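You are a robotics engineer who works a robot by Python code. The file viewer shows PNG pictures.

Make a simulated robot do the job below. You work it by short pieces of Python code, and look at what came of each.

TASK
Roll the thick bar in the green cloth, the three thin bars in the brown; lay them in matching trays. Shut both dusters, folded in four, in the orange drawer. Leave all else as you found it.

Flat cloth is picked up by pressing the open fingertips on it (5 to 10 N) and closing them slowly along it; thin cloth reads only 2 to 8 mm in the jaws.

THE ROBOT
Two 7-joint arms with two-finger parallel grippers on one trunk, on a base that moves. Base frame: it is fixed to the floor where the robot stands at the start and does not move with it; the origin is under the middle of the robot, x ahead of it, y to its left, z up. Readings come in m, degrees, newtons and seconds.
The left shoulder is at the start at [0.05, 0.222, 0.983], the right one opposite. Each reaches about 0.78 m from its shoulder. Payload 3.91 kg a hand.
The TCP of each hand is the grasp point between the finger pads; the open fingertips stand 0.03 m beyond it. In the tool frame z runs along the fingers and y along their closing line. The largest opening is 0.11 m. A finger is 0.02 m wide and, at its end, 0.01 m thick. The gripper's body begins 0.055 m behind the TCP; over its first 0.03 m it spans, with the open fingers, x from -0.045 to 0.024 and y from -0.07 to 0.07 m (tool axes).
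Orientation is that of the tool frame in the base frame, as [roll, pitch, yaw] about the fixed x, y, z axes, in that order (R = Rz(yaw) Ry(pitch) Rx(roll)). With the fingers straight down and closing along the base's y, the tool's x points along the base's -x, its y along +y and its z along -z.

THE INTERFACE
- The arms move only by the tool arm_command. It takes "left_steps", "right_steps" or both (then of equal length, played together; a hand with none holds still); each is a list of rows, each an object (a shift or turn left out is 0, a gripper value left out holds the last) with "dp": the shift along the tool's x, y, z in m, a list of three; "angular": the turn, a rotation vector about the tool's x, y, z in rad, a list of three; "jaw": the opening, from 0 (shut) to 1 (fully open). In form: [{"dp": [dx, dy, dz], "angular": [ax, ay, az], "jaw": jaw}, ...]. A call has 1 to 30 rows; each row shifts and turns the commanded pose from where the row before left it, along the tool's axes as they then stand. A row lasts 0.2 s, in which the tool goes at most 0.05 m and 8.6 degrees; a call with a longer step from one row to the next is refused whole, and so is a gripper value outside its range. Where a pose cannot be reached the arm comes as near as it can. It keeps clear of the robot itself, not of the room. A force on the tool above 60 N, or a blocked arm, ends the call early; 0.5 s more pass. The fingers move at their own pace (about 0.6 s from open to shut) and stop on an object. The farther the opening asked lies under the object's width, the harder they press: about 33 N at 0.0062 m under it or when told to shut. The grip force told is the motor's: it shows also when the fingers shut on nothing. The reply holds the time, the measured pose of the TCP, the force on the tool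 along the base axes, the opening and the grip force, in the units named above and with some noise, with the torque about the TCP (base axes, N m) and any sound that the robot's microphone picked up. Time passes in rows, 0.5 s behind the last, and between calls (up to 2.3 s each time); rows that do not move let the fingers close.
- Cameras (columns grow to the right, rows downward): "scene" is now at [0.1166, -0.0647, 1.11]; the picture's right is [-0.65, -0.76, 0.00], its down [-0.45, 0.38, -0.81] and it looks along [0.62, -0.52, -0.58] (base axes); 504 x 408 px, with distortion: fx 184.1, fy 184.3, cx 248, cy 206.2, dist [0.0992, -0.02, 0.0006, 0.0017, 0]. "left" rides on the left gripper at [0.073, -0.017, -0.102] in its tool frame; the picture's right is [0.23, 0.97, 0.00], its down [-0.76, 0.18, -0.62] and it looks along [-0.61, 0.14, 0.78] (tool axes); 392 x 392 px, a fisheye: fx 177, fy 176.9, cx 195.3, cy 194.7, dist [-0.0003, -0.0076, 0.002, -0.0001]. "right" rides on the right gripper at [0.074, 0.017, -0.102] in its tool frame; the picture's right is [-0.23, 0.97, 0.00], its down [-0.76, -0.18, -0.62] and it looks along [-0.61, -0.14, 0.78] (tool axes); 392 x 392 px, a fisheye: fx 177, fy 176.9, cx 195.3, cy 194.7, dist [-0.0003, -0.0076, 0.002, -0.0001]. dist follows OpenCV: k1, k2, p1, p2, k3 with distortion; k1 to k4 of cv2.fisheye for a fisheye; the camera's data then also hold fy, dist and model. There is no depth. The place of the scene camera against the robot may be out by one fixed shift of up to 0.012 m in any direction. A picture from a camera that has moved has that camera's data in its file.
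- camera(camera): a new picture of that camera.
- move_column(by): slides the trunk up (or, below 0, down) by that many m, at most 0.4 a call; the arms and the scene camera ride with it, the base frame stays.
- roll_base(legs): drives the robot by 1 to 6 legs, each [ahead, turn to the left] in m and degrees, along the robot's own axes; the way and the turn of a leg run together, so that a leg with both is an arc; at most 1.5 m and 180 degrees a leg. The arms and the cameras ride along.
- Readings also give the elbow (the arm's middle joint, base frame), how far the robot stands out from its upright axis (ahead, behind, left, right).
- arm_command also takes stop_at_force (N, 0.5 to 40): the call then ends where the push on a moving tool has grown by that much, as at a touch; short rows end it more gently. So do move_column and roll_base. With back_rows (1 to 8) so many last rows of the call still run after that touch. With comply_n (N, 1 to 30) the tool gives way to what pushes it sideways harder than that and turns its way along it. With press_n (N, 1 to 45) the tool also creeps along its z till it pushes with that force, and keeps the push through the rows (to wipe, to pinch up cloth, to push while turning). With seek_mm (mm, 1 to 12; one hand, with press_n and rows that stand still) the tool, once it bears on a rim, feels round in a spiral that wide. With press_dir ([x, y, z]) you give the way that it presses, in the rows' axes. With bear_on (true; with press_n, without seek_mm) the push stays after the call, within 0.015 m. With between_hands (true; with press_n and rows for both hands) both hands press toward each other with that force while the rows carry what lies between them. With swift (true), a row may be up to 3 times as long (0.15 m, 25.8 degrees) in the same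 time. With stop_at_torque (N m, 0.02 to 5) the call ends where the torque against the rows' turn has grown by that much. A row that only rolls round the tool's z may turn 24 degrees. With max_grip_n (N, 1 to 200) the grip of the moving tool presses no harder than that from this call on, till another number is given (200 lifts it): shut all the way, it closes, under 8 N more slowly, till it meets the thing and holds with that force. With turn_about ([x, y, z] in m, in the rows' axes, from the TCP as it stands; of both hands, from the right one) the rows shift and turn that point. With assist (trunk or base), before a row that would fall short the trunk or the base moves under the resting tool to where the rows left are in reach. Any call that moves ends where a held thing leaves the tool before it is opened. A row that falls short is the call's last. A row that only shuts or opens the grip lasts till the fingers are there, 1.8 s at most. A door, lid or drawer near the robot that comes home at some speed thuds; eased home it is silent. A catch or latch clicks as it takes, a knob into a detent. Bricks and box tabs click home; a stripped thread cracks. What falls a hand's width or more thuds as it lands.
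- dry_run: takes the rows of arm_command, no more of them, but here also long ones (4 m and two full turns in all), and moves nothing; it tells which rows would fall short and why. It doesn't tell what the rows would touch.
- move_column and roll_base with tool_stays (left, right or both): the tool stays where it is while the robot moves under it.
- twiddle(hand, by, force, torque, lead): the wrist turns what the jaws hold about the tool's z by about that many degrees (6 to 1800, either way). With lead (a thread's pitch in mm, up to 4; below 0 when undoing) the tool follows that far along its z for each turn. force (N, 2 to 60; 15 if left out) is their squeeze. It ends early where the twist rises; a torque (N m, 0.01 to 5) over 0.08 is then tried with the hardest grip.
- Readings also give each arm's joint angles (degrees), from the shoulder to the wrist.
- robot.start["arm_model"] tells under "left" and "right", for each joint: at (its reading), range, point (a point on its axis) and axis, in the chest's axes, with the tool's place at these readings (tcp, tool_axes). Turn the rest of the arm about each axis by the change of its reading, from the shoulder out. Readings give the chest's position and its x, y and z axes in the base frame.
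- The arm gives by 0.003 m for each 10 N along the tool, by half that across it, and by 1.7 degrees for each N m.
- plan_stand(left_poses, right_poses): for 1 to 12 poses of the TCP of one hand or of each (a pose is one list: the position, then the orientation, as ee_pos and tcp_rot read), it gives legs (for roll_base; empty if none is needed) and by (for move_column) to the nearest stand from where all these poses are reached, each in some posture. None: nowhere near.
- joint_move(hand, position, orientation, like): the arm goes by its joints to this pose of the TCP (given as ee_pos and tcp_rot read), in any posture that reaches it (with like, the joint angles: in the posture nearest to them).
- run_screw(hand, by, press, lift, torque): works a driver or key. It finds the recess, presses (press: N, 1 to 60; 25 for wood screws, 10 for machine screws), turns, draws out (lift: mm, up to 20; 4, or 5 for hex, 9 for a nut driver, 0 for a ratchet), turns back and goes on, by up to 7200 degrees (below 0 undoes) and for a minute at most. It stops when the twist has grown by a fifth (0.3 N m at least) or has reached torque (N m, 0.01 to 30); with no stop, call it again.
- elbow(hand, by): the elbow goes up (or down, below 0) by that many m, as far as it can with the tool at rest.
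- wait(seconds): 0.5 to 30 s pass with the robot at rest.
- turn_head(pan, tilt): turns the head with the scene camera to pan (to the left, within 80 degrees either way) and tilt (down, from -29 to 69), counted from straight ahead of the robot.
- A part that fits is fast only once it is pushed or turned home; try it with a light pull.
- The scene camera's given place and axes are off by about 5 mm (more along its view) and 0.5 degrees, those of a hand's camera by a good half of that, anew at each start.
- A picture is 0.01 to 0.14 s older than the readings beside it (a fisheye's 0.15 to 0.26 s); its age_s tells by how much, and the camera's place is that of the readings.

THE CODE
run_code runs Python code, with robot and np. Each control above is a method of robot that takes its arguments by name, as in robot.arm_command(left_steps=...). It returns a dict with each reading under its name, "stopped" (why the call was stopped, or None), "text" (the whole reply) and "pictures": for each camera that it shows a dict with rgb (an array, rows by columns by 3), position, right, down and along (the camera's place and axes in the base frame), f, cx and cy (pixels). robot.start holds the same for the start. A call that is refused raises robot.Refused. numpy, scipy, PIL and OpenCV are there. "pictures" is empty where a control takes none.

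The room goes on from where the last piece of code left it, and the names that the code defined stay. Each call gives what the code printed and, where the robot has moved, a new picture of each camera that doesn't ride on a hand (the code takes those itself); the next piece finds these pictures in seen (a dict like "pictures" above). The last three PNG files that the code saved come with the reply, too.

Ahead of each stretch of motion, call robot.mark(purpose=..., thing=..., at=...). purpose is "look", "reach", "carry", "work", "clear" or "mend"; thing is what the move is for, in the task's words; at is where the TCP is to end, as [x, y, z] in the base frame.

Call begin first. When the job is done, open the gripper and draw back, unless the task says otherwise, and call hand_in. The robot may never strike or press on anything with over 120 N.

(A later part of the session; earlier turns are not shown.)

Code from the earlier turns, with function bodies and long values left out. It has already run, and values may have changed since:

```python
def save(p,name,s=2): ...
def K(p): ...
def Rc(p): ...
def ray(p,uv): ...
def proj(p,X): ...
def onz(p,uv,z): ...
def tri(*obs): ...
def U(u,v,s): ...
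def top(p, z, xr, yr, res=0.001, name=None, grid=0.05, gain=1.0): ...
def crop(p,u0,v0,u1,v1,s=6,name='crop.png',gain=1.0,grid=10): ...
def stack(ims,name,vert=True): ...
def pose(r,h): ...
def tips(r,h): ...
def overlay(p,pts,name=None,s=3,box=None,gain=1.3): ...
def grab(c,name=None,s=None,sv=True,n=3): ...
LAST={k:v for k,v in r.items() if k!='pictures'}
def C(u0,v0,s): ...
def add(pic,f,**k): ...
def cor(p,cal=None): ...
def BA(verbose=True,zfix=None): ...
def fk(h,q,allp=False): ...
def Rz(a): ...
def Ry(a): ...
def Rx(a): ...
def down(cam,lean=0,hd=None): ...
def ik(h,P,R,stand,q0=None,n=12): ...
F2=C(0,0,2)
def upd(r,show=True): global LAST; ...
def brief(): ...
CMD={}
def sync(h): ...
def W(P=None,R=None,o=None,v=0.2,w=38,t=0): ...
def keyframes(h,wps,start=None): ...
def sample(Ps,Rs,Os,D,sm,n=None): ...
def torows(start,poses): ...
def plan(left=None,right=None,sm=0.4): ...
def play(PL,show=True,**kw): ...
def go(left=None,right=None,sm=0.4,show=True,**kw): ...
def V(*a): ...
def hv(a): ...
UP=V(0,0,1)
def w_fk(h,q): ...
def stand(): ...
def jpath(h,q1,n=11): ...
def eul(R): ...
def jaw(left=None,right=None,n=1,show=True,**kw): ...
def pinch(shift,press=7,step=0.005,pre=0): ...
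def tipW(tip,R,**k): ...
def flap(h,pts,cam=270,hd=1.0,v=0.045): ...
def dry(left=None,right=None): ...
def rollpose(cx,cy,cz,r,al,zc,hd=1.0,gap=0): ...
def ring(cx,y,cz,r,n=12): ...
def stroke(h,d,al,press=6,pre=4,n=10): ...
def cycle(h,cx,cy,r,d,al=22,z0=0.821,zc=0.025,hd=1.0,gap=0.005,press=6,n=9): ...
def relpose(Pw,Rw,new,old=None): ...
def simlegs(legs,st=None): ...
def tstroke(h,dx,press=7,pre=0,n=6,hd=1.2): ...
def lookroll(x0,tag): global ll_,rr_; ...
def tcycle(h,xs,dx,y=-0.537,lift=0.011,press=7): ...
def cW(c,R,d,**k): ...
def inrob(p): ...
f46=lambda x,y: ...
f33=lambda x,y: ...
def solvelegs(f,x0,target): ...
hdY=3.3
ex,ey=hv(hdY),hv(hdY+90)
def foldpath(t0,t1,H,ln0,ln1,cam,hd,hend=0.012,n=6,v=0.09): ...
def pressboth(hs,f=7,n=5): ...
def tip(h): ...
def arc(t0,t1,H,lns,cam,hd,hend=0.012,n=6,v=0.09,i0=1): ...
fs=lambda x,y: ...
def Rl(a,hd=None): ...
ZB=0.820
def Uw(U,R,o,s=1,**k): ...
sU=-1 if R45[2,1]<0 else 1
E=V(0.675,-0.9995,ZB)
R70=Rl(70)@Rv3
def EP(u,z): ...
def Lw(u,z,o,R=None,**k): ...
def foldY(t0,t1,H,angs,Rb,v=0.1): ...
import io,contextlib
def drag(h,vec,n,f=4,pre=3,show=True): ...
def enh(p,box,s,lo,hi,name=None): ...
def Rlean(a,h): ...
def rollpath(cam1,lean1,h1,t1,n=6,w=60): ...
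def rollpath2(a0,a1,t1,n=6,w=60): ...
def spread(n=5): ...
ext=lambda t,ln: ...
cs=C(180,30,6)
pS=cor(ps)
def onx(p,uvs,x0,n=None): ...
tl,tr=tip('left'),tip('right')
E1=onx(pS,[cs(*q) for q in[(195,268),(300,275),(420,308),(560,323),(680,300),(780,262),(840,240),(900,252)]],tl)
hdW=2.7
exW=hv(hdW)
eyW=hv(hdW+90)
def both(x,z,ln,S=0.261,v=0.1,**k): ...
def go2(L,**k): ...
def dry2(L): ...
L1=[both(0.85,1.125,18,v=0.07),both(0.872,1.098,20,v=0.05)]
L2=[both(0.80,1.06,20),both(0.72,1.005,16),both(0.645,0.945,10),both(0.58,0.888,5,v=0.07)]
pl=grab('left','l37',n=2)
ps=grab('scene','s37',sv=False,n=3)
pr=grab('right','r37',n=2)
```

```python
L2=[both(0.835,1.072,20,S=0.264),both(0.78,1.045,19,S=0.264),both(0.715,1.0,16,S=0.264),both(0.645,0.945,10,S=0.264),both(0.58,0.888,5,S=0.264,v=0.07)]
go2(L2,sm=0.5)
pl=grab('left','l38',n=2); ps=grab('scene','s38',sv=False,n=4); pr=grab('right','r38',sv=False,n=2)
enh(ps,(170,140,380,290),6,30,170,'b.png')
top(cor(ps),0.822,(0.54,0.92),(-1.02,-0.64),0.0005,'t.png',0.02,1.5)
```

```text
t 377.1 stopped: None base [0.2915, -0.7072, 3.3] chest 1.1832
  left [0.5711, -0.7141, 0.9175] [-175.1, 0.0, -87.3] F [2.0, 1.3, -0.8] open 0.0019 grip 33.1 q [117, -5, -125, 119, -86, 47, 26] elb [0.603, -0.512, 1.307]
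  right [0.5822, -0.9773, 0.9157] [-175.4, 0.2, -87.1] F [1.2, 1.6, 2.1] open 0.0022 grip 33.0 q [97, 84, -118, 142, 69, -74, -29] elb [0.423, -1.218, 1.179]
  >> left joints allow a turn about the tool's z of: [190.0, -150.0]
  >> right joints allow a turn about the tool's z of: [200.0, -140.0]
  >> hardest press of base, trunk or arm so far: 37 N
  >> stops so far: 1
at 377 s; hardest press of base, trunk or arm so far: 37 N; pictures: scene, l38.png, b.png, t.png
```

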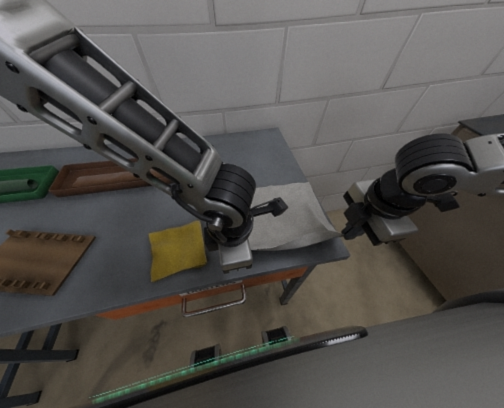

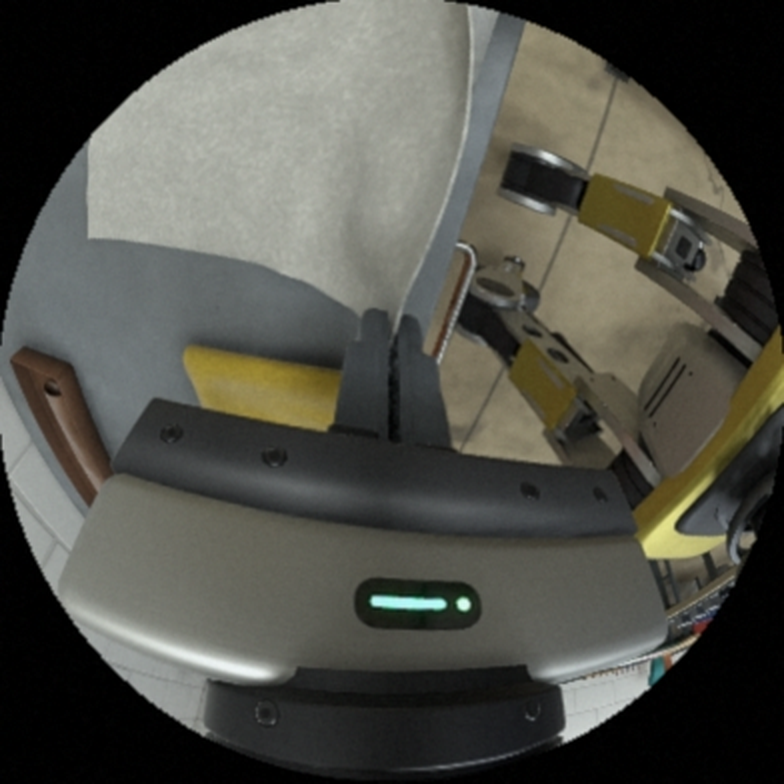

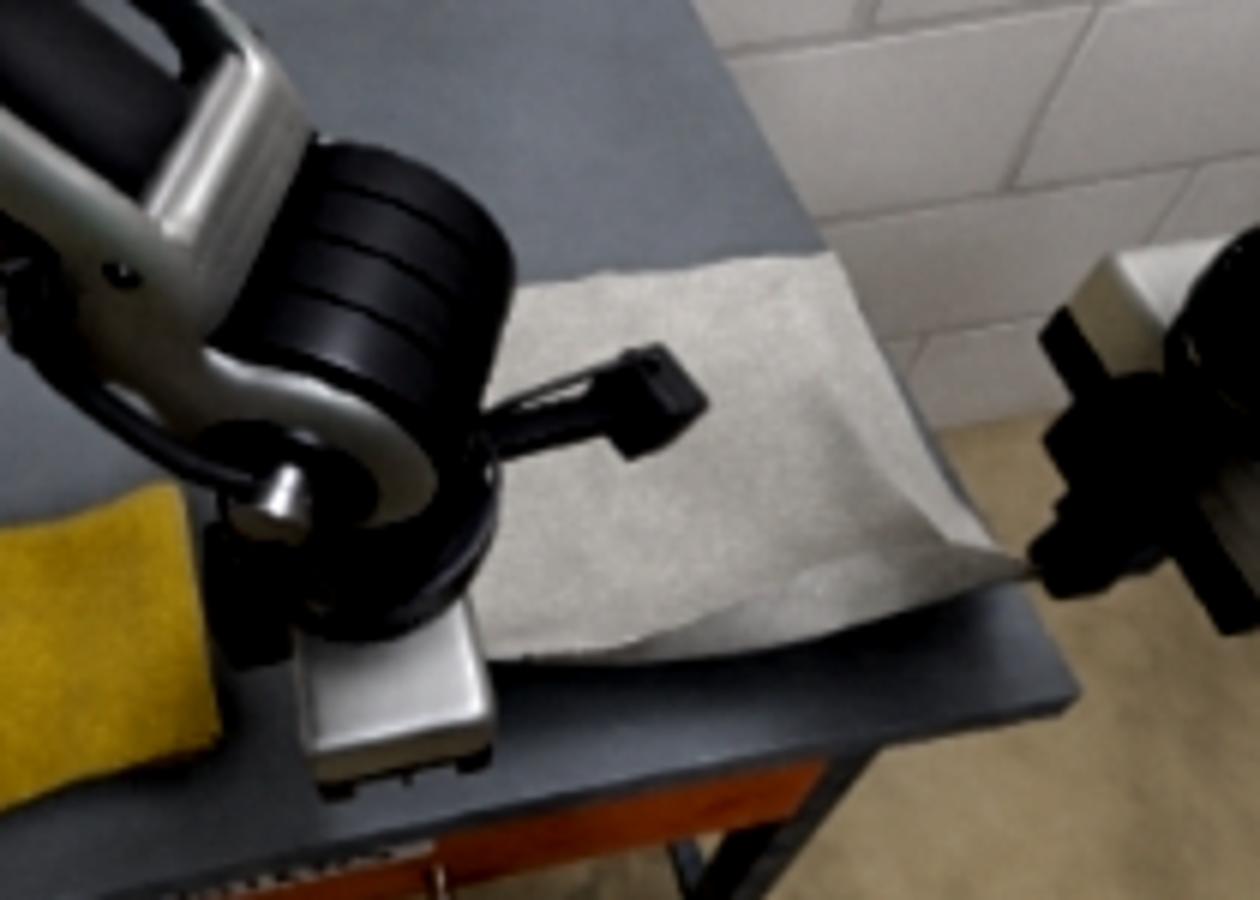

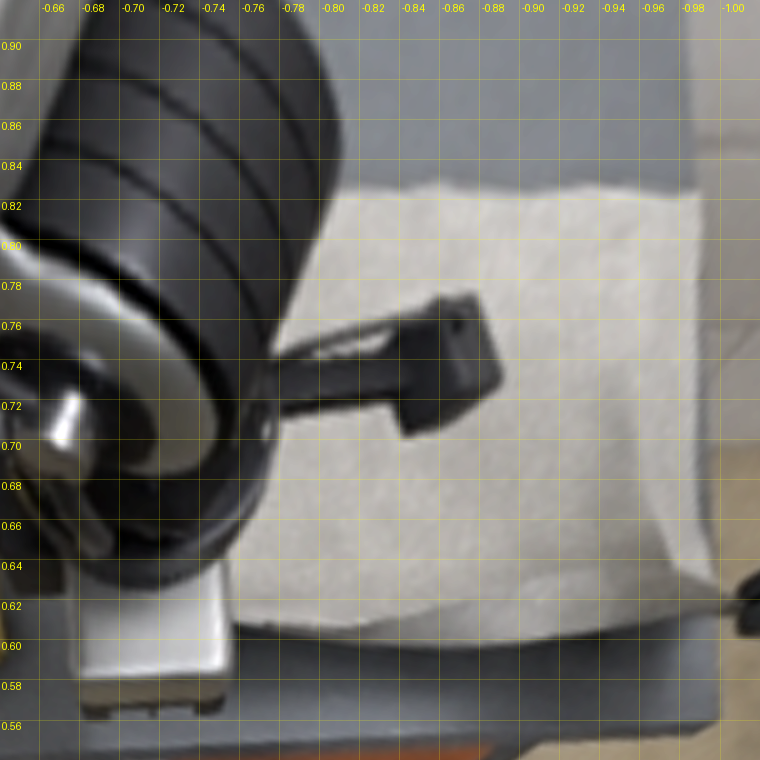

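```python
print(onz(cor(pl),[F2(88,238),F2(88,150),F2(160,246),F2(250,262)],0.8215))
pr=grab('right','r38',n=3)
stack([top(cor(pl),0.8215,(0.54,0.92),(-1.02,-0.64),0.0005,None,0.02,1.2),top(cor(pr),0.8215,(0.54,0.92),(-1.02,-0.64),0.0005,None,0.02,1.2)],'t.png',False)
print(tip('left'),tip('right'))
```

```text
[[ 0.8237 -0.6995  0.8215]
 [ 0.824  -0.7719  0.8215]
 [ 0.7411 -0.7014  0.8215]
 [ 0.6674 -0.7023  0.8215]]
[ 0.574  -0.7137  0.888 ] [ 0.5864 -0.9774  0.888 ]
at 377 s; hardest press of base, trunk or arm so far: 37 N; pictures: r38.png, t.png
```

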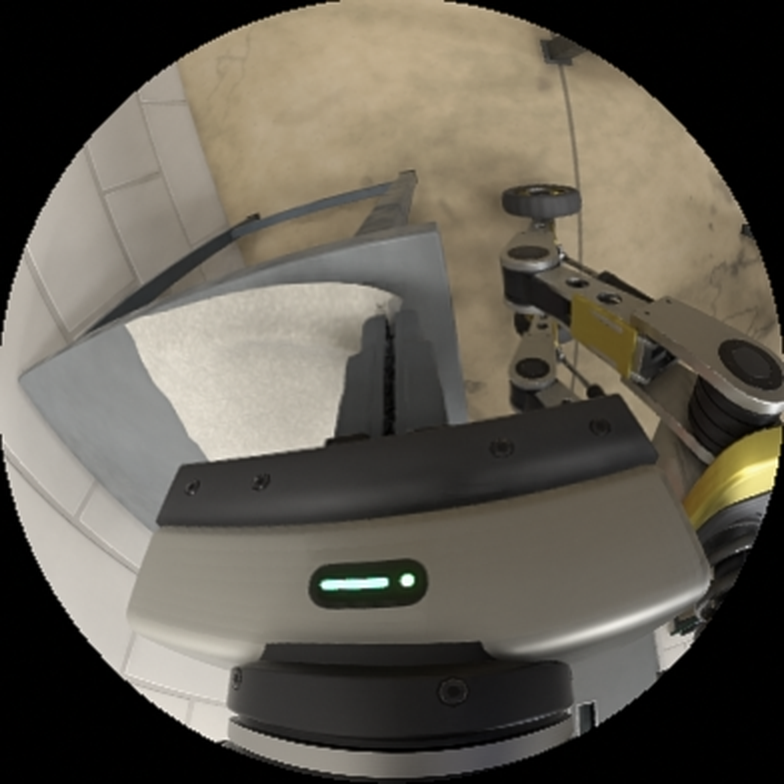

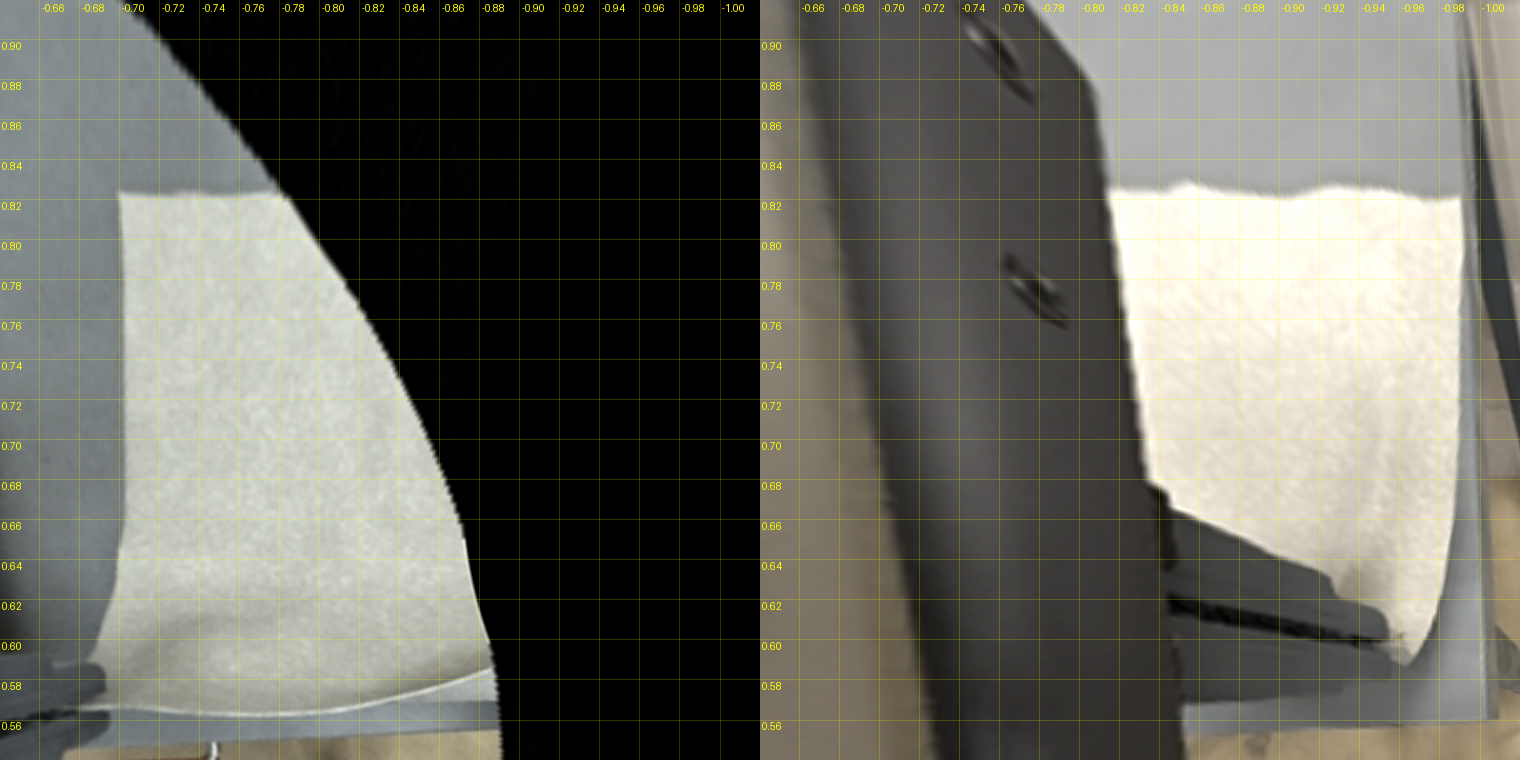

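```python
tL0,tR0=tip('left'),tip('right')
tLe=V(0.806,-0.7095,0.83); tRe=V(0.791,-0.9755,0.83)
def pairAt(x,z,ln,v=0.1):
    s=(x-0.58)/(0.7985-0.58); R=down(270,ln,hdW*(1-s)-0.5*s)
    a=tL0+(tLe-tL0)*s; b=tR0+(tRe-tR0)*s; a[2]=z; b[2]=z-0.004*np.sin(np.pi*min(s,1))
    return tipW(a,R,v=v),tipW(b,R,v=v)
L3=[pairAt(0.63,0.917,4),pairAt(0.69,0.926,2),pairAt(0.745,0.903,0),pairAt(0.783,0.868,-3,v=0.08),pairAt(0.796,0.848,-4,v=0.06)]
dry2(L3+[pairAt(0.7985,0.829,-4)])
robot.mark(purpose='work',thing='white duster, first fold',at=(tRe+UP*0.03).tolist())
go2(L3,sm=0.4)
pl=grab('left','l39',n=2); ps=grab('scene','s39',sv=False,n=4); pr=grab('right','r39',n=2)
enh(ps,(180,140,370,270),6,30,170,'b.png')
```

```text
every row is in reach
t 380.9 stopped: None base [0.2915, -0.7072, 3.3] chest 1.1826
  left [0.8054, -0.71, 0.8777] [176.0, 0.0, -90.2] F [1.0, 1.1, 1.7] open 0.0019 grip 32.6 q [90, -7, -121, 49, -66, 70, -42] elb [0.628, -0.52, 1.172]
  right [0.7892, -0.9759, 0.8746] [176.0, 0.0, -90.4] F [1.1, 1.7, 0.5] open 0.0022 grip 32.9 q [91, 48, -115, 84, 96, -70, -52] elb [0.582, -1.123, 1.178]
  >> left joints allow a turn about the tool's z of: [130.0, -220.0]
  >> right joints allow a turn about the tool's z of: [230.0, -120.0]
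  >> hardest press of base, trunk or arm so far: 37 N
  >> stops so far: 1
at 381 s; hardest press of base, trunk or arm so far: 37 N; pictures: scene, l39.png, r39.png, b.png
```

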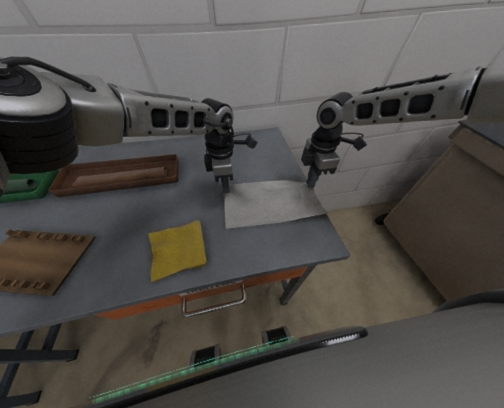

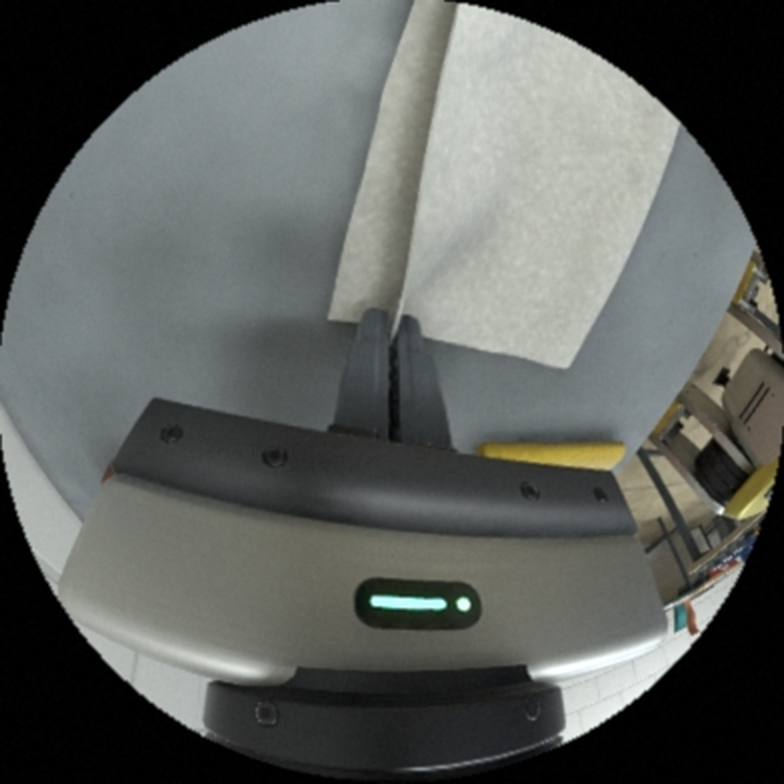

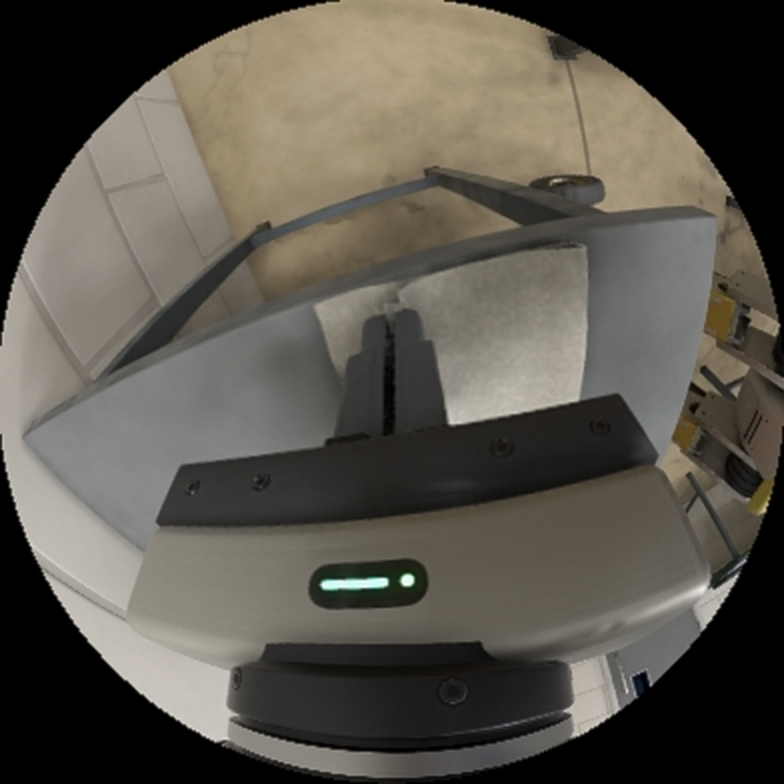

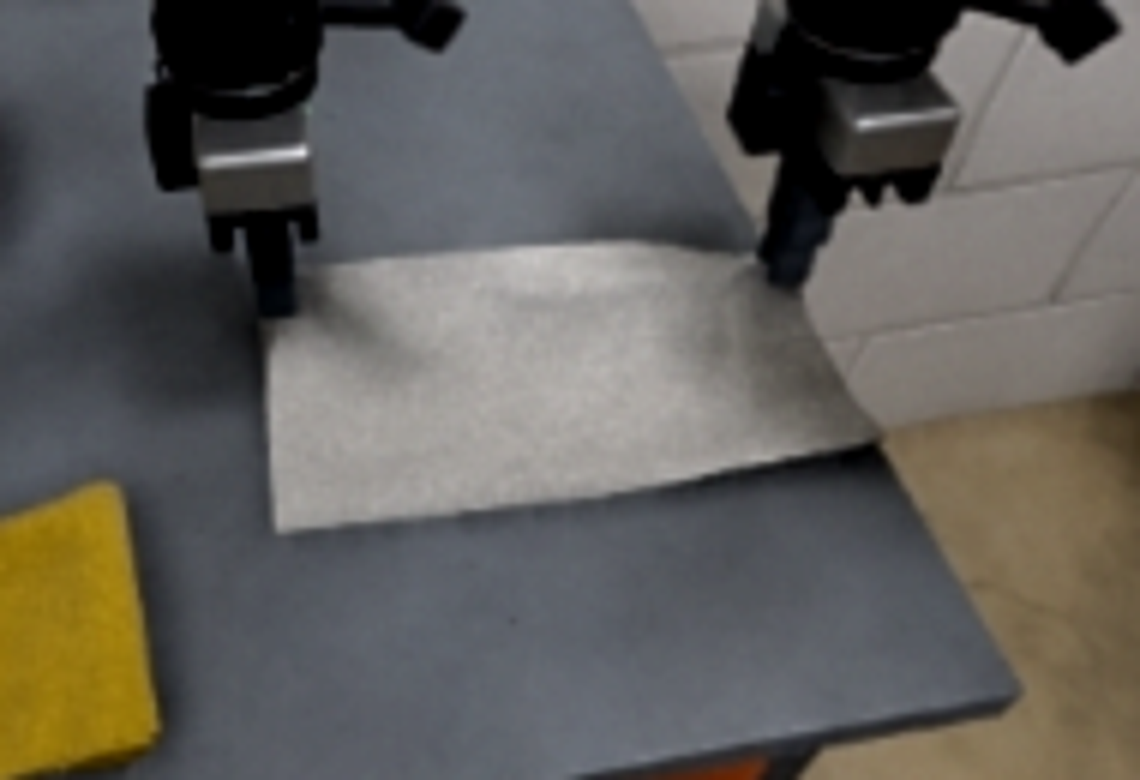

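```python
print(onz(cor(pl),[F2(328,318),F2(568,368)],0.8215),onz(cor(pl),[F2(568,368)],0.826))
print(onz(cor(pr),[F2(314,306),F2(585,245)],0.8215),onz(cor(pr),[F2(585,245)],0.828))
stack([top(cor(pl),0.823,(0.64,0.88),(-1.02,-0.66),0.0005,None,0.02,1.2),top(cor(pr),0.823,(0.64,0.88),(-1.02,-0.66),0.0005,None,0.02,1.1),top(cor(ps),0.823,(0.64,0.88),(-1.02,-0.66),0.0005,None,0.02,1.5)],'t.png')
```

```text
[[ 0.8298 -0.6993  0.8215]
 [ 0.6824 -0.6957  0.8215]] [[ 0.6866 -0.6982  0.826 ]]
[[ 0.8233 -0.9891  0.8215]
 [ 0.6802 -0.9909  0.8215]] [[ 0.6842 -0.9933  0.828 ]]
at 381 s; hardest press of base, trunk or arm so far: 37 N; pictures: t.png
```

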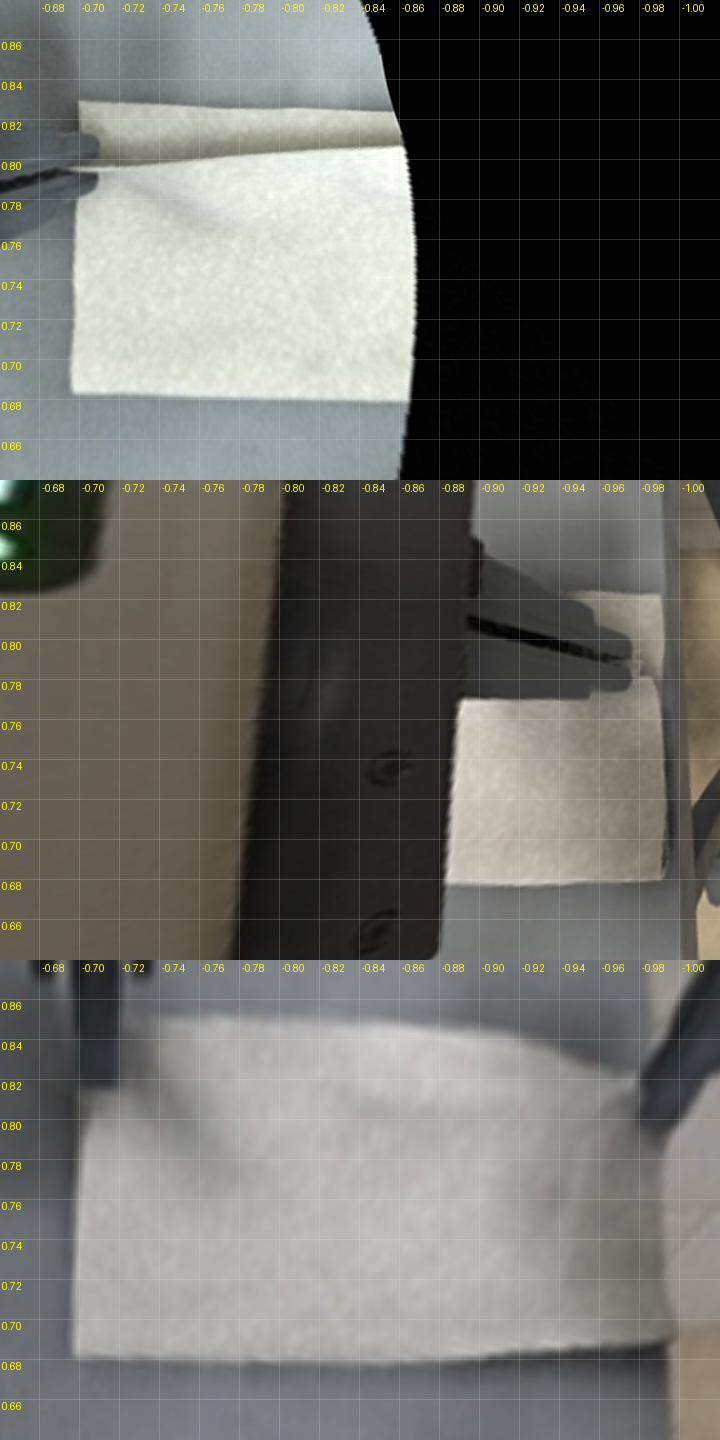

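```python
Re=down(270,-4,-1)
a=V(0.808,-0.7095,0.831); b=V(0.792,-0.9755,0.828)
go(left=[tipW(a,Re,v=0.05),tipW(a+V(0.006,0,0.001),Re,o=0.026,t=0.9)],right=[tipW(b,Re,v=0.05),tipW(b+V(0.012,0,0.001),Re,o=0.032,t=0.9)],sm=0.2)
pl=grab('left','l40',sv=False,n=2); ps=grab('scene','s40',sv=False,n=3); pr=grab('right','r40',sv=False,n=2)
stack([crop(pl,130,60,300,220,5,None,1.1,0),crop(pr,130,90,310,230,5,None,1.0,0)],'a.png',False)
enh(ps,(200,150,350,250),7,30,170,'b.png')
```

```text
t 383.1 stopped: None base [0.2915, -0.7072, 3.3] chest 1.1826
  left [0.8158, -0.7099, 0.8616] [175.9, 0.0, -91.1] F [1.8, 0.2, 1.5] open 0.0259 grip 0.0 q [86, -10, -121, 42, -66, 71, -47] elb [0.625, -0.534, 1.1531]
  right [0.8044, -0.9755, 0.8559] [175.9, 0.0, -91.0] F [1.0, 0.0, 1.2] open 0.0322 grip 0.2 q [88, 45, -114, 77, 97, -68, -55] elb [0.592, -1.11, 1.166]
  >> left joints allow a turn about the tool's z of: [120.0, -220.0]
  >> right joints allow a turn about the tool's z of: [230.0, -110.0]
  >> hardest press of base, trunk or arm so far: 37 N
  >> stops so far: 1
at 383 s; hardest press of base, trunk or arm so far: 37 N; pictures: scene, a.png, b.png
```

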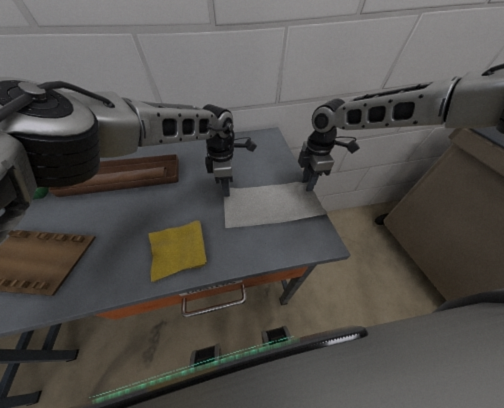

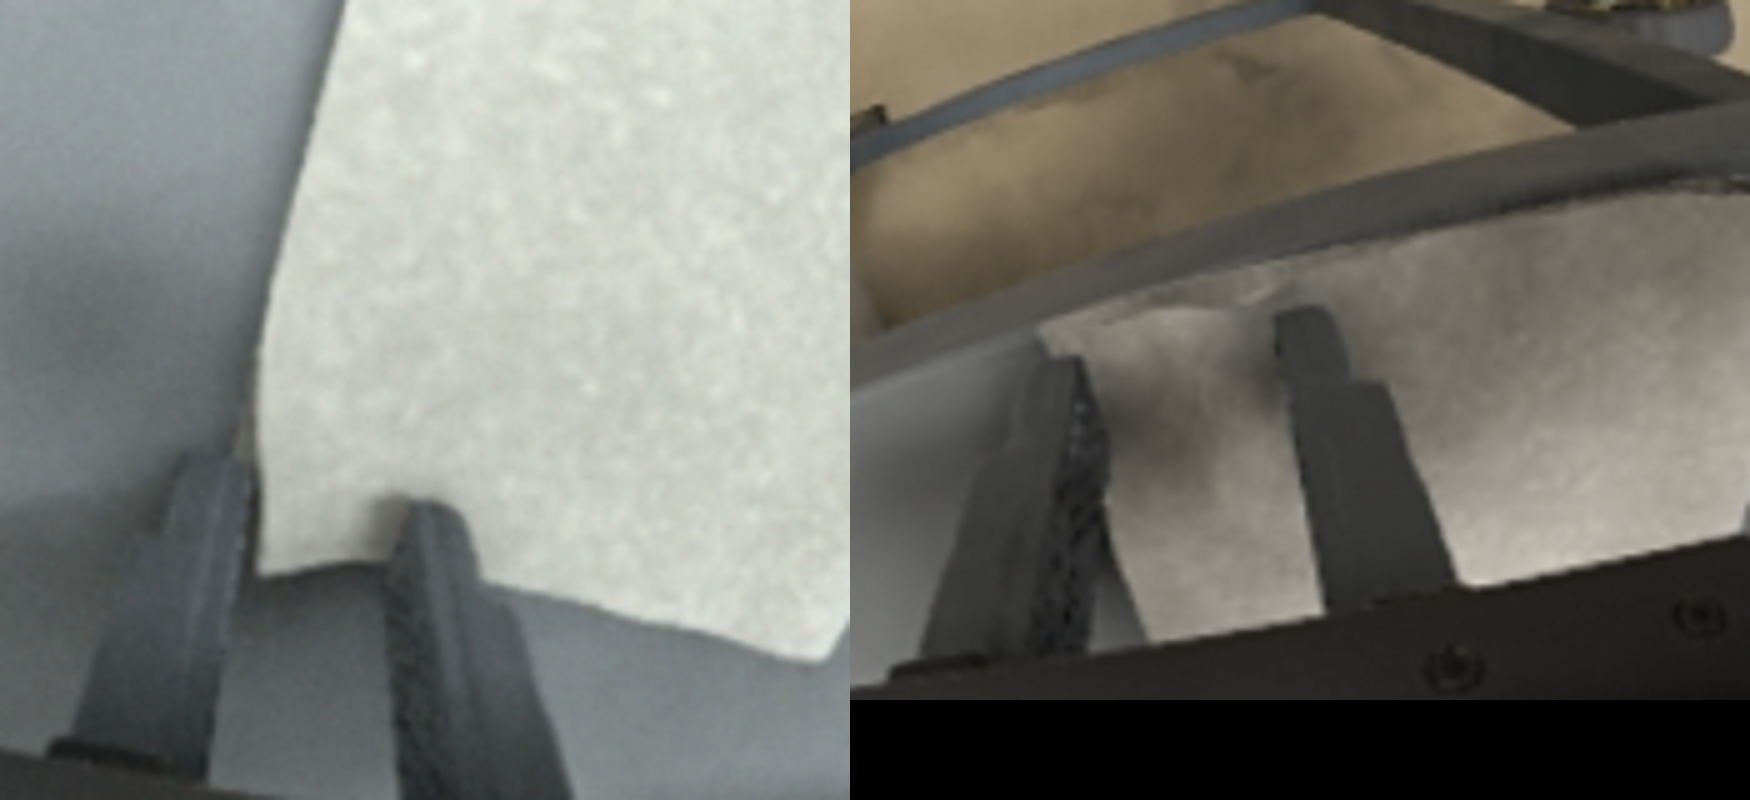

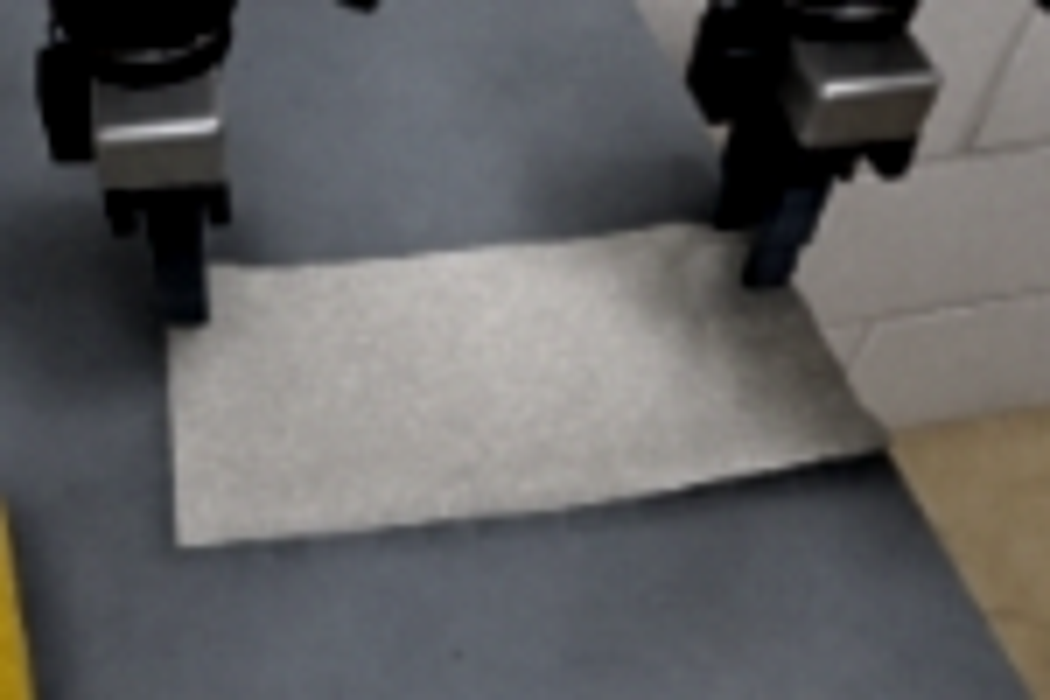

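```python
RL2=Rl(-25,0)@down(270,0,0)
tl,tr=tip('left'),tip('right')
wl=[tipW(tl+V(-0.003,-0.003,0.03),Re,v=0.08),tipW(V(0.775,-0.785,0.865),Rl(-15,0)@down(270,0,0),o=0.06),tipW(V(0.754,-0.84,0.846),RL2,o=0.07),tipW(V(0.753,-0.845,0.831),RL2,v=0.04)]
wr=[tipW(tr+V(-0.003,-0.005,0.035),Re,v=0.08),tipW(V(0.745,-1.02,0.875),Rl(30)@down(225,0,hdY),o=0.05),tipW(V(0.69,-1.04,0.84),Rl(60)@down(187,0,hdY),o=0.07),Lw(0.05,-0.043,0.07,v=0.06)]
for w_ in wr: w_['w']=55
buf=io.StringIO()
with contextlib.redirect_stdout(buf): dry(left=wl,right=wr)
print(buf.getvalue())
if 'every row' in buf.getvalue():
    robot.mark(purpose='reach',thing='white duster, middle and right end',at=wl[-1]['P'].tolist())
    go(left=wl,right=wr,swift=True)
    pl=grab('left','l41',n=2); ps=grab('scene','s41',sv=False,n=3); pr=grab('right','r41',n=2)
    stack([top(cor(pl),0.823,(0.64,0.88),(-1.04,-0.66),0.0005,None,0.02,1.2),top(cor(ps),0.823,(0.64,0.88),(-1.04,-0.66),0.0005,None,0.02,1.5)],'t.png')
```

```text
every row is in reach

t 386.9 stopped: None base [0.2915, -0.7072, 3.3] chest 1.1825
  left [0.7529, -0.833, 0.8578] [179.9, -25.1, -89.9] F [-0.9, -0.3, 0.7] open 0.0698 grip 0.0 q [85, -7, -116, 62, -67, 43, -34] elb [0.626, -0.522, 1.149]
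  right [0.6761, -1.0662, 0.8171] [109.8, -0.3, -176.7] F [6.5, -4.5, -1.9] open 0.0696 grip 0.0 q [44, 62, -86, 50, 164, -89, -44] elb [0.481, -1.175, 1.071]
  >> left joints allow a turn about the tool's z of: [140.0, -230.0]
  >> right joints allow a turn about the tool's z of: [210.0, -130.0]
  >> hardest press of base, trunk or arm so far: 37 N
  >> stops so far: 1
at 387 s; hardest press of base, trunk or arm so far: 37 N; pictures: scene, l41.png, r41.png, t.png
```

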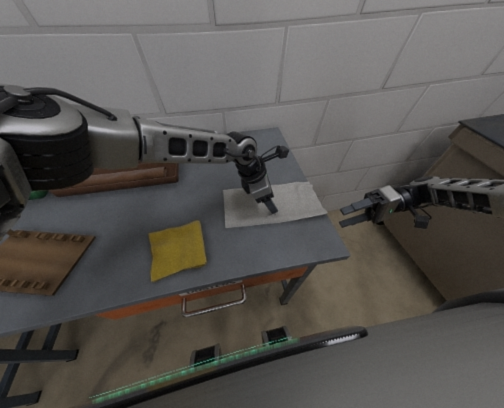

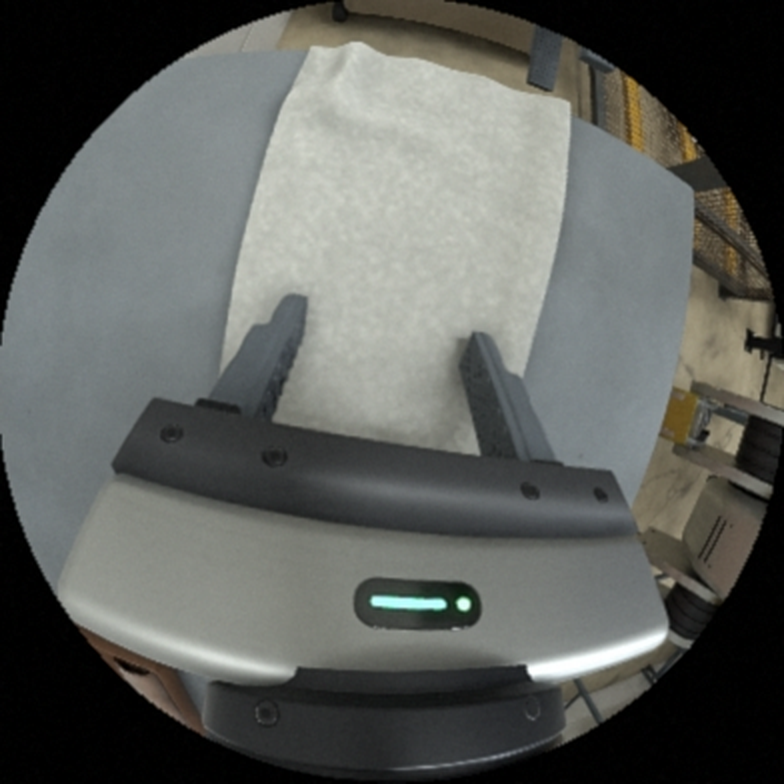

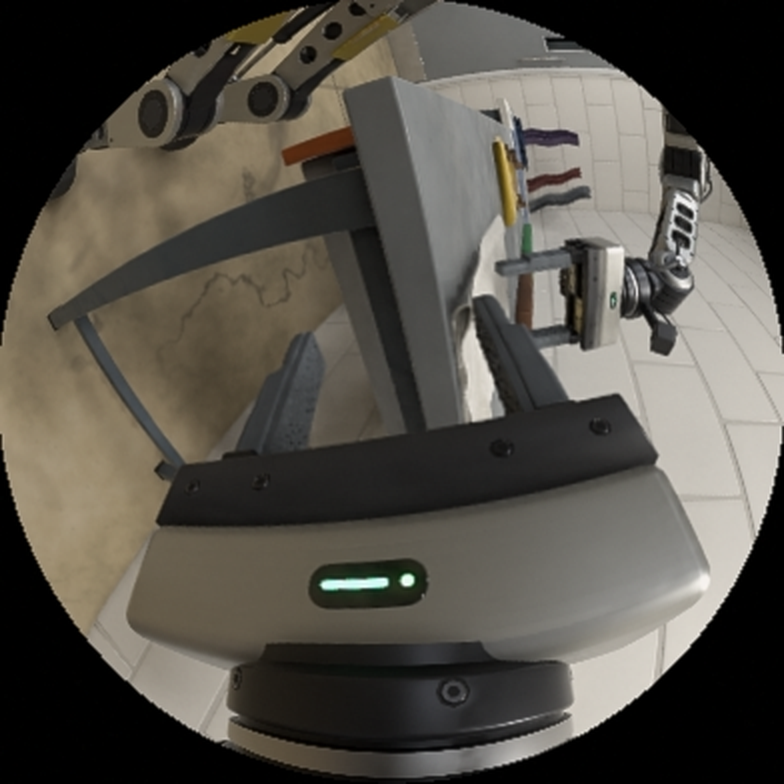

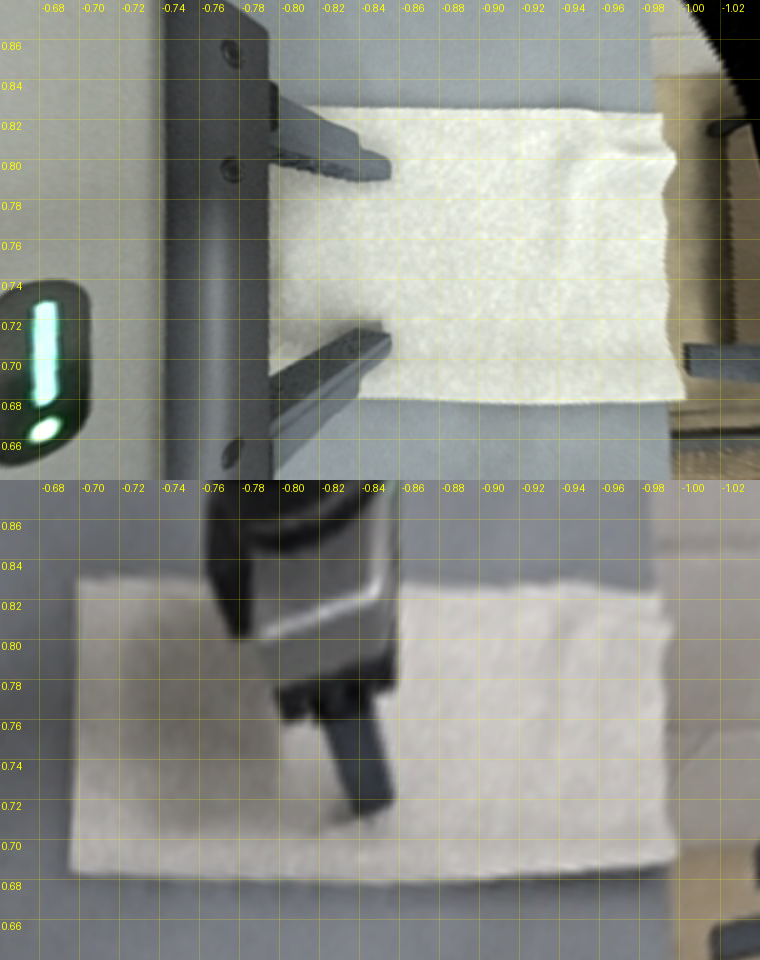

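```python
robot.mark(purpose='carry',thing='white duster, slide its end over the bench edge',at=(CMD['left'][0]+V(-0.078,-0.034,-0.004)).tolist())
drag('left',V(-0.078,-0.034,0),9,f=3.5,pre=3)
pl=grab('left','l42',sv=False,n=2); ps=grab('scene','s42',sv=False,n=3); pr=grab('right','r42',sv=False,n=4)
crop(pr,130,60,290,230,6,'a.png',1.1,0)
stack([top(cor(pl),0.823,(0.56,0.80),(-1.06,-0.68),0.0005,None,0.02,1.2),top(cor(ps),0.823,(0.56,0.80),(-1.06,-0.68),0.0005,None,0.02,1.5)],'t.png')
```

```text
t 389.7 stopped: None base [0.2915, -0.7072, 3.3] chest 1.1825
  left [0.6754, -0.8668, 0.853] [-179.9, -25.2, -90.0] F [1.6, 1.3, 4.8] open 0.0698 grip 0.1 q [91, -12, -123, 77, -75, 33, -11] elb [0.624, -0.545, 1.175]
  right [0.6761, -1.0662, 0.8174] [109.9, -0.3, -176.7] F [5.9, -4.2, -2.7] open 0.0696 grip 0.1 q [44, 62, -86, 50, 164, -89, -44] elb [0.481, -1.175, 1.072]
  >> left joints allow a turn about the tool's z of: [160.0, -210.0]
  >> hardest press of base, trunk or arm so far: 37 N
  >> stops so far: 1
at 390 s; hardest press of base, trunk or arm so far: 37 N; pictures: scene, a.png, t.png
```

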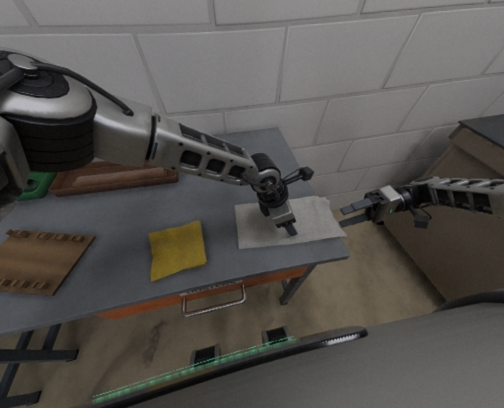

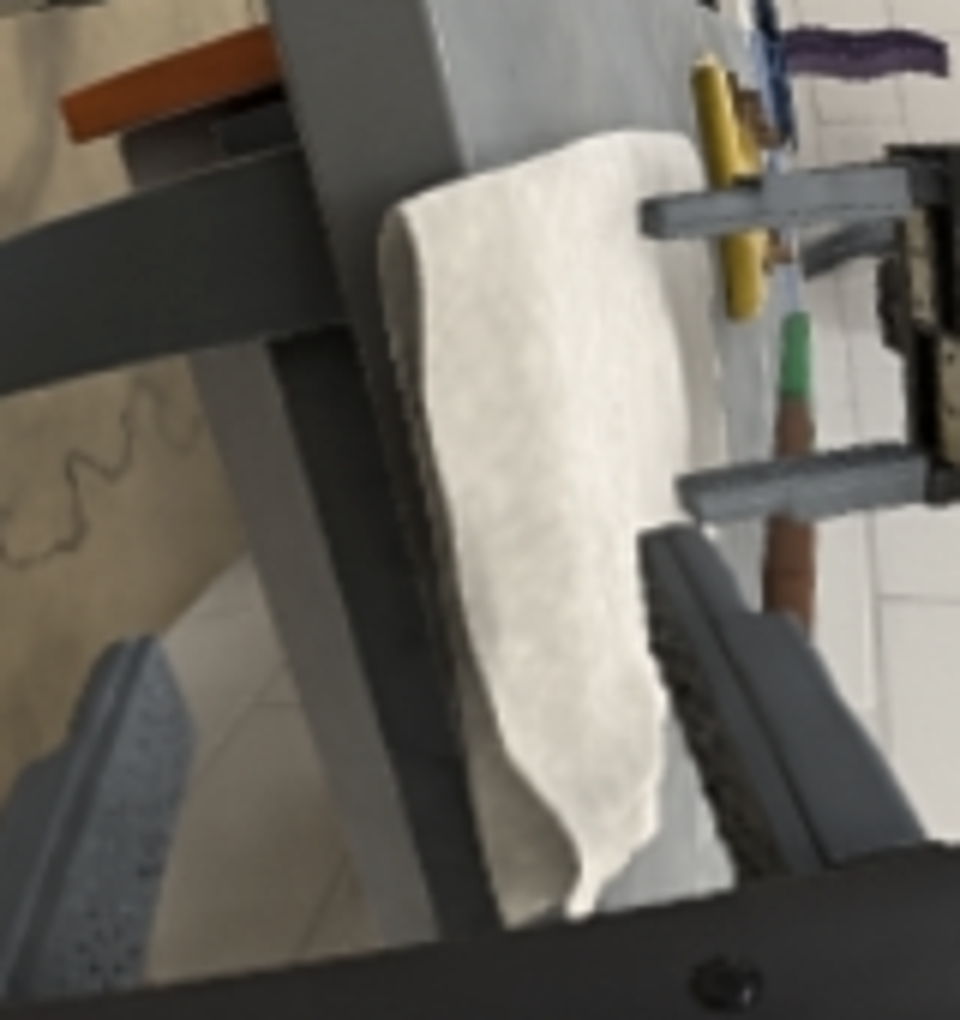

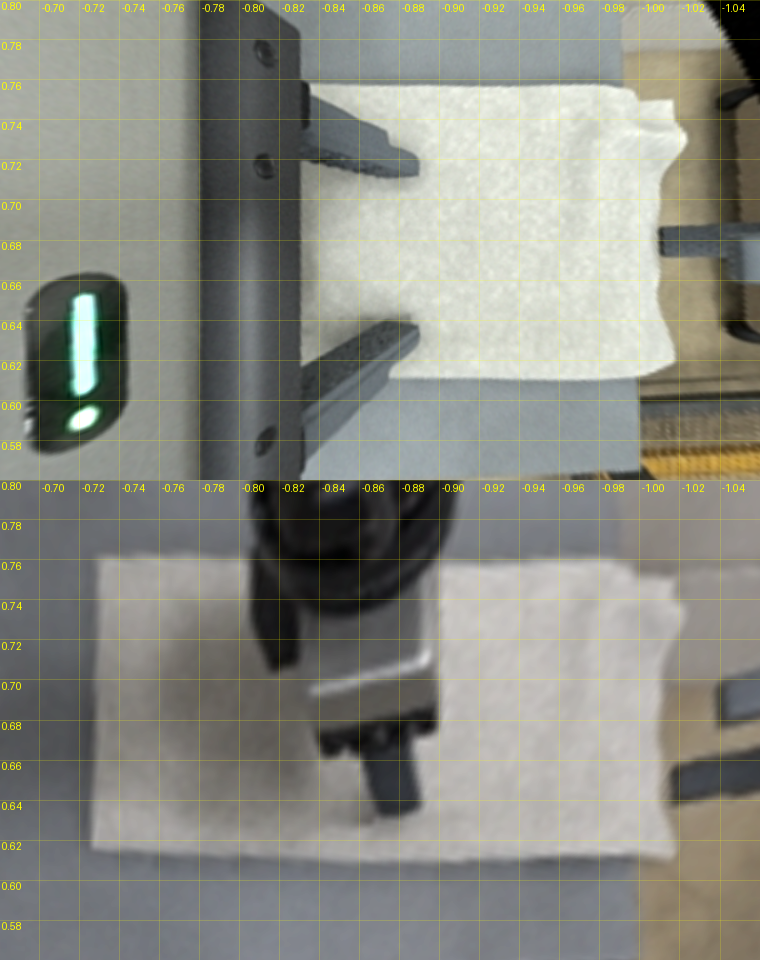

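```python
c6=C(130,60,6); pR=cor(pr); pL=cor(pl)
for uv in[(432,460),(455,585),(480,680),(425,500),(445,610),(460,700)]:
    d=ray(pR,c6(*uv))[0]; o=pR['position']; ts=np.linspace(0.08,0.25,800); X=o+ts[:,None]*d
    # left-camera silhouette: apparent y=-1.0105 on plane z=0.823
    Xa=pL['position']+(X-pL['position'])*((0.823-pL['position'][2])/(X[:,2]-pL['position'][2]))[:,None]
    i=np.argmin(np.abs(Xa[:,1]+1.0105)); print(uv,X[i].round(4),'u',round(-(X[i]-E)@ey,4),'z',round(X[i][2]-ZB,4))
E2=E+ex*0.009
def Lw2(u,z,o,R=None,**k): return Uw(E2-ey*u+UP*z,R70 if R is None else R,o,-sU,**k)
print('err',pose(LAST,'right')[0]-CMD['right'][0])
dry(right=[Lw2(0.02,-0.035,0.06),Lw2(0.005,-0.026,0.055),Lw2(0.004,0.0,0.03)])
```

```text
(432, 460) [ 0.6543 -1.0204  0.8103] u 0.0197 z -0.0097
(455, 585) [ 0.6756 -1.0207  0.8098] u 0.0212 z -0.0102
(480, 680) [ 0.6936 -1.0202  0.8105] u 0.0218 z -0.0095
(425, 500) [ 0.6603 -1.0219  0.8083] u 0.0215 z -0.0117
(445, 610) [ 0.6792 -1.0223  0.8078] u 0.023 z -0.0122
(460, 700) [ 0.696  -1.0228  0.8073] u 0.0245 z -0.0127
err [-0.0027 -0.0006 -0.0027]
every row is in reach
at 390 s; hardest press of base, trunk or arm so far: 37 N; pictures: scene
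```

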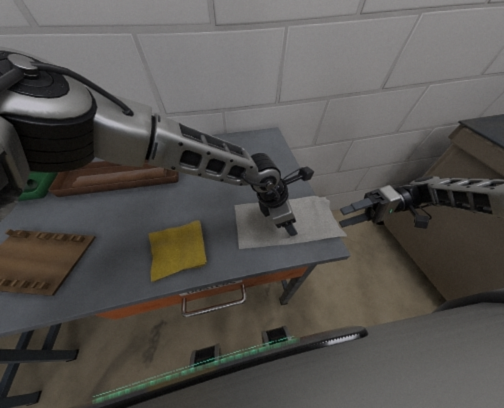

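```python
robot.mark(purpose='reach',thing='white duster, clamp both layers',at=Lw2(0.004,0.004,0.028)['P'].tolist())
go(right=[Lw2(0.02,-0.036,0.066,v=0.07),Lw2(0.0045,-0.027,0.06,v=0.05),Lw2(0.004,-0.008,0.045,v=0.04),Lw2(0.0035,0.003,0.028,t=0.6)],sm=0.2,show=False)
pa=grab('right','r43',sv=False,n=3)
P,R=pose(LAST,'right'); o=LAST['right_opening']; Lc=P+R[:,2]*0.03-sU*R[:,1]*o/2; print('L u,z',-(Lc-E)@ey,Lc[2]-ZB)
overlay(cor(pa),[Lc+R[:,0]*dx-R[:,2]*s for dx in(-0.01,0.01) for s in(0,0.01,0.02)],'a.png',9,(140,110,240,215),1.1); brief()
```

```text
L u,z 0.0034443298457678302 0.0006901698457264516
t 392.6 stopped: None base [0.2915, -0.7072, 3.3] chest 1.182
  left [0.6752, -0.8669, 0.8531] [-180.0, -25.2, -90.0] F [0.5, 1.1, 4.9] open 0.0698 grip 0.1 q [91, -12, -123, 77, -75, 33, -11] elb [0.624, -0.545, 1.174]
  right [0.6833, -1.0259, 0.844] [110.2, -0.3, -176.7] F [5.4, -3.9, -3.0] open 0.0276 grip 0.0 q [33, 66, -64, 66, 153, -81, -32] elb [0.455, -1.186, 1.071]
  >> right joints allow a turn about the tool's z of: [210.0, -150.0]
  >> hardest press of base, trunk or arm so far: 37 N
  >> stops so far: 1
at 393 s; hardest press of base, trunk or arm so far: 37 N; pictures: scene, a.png
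```

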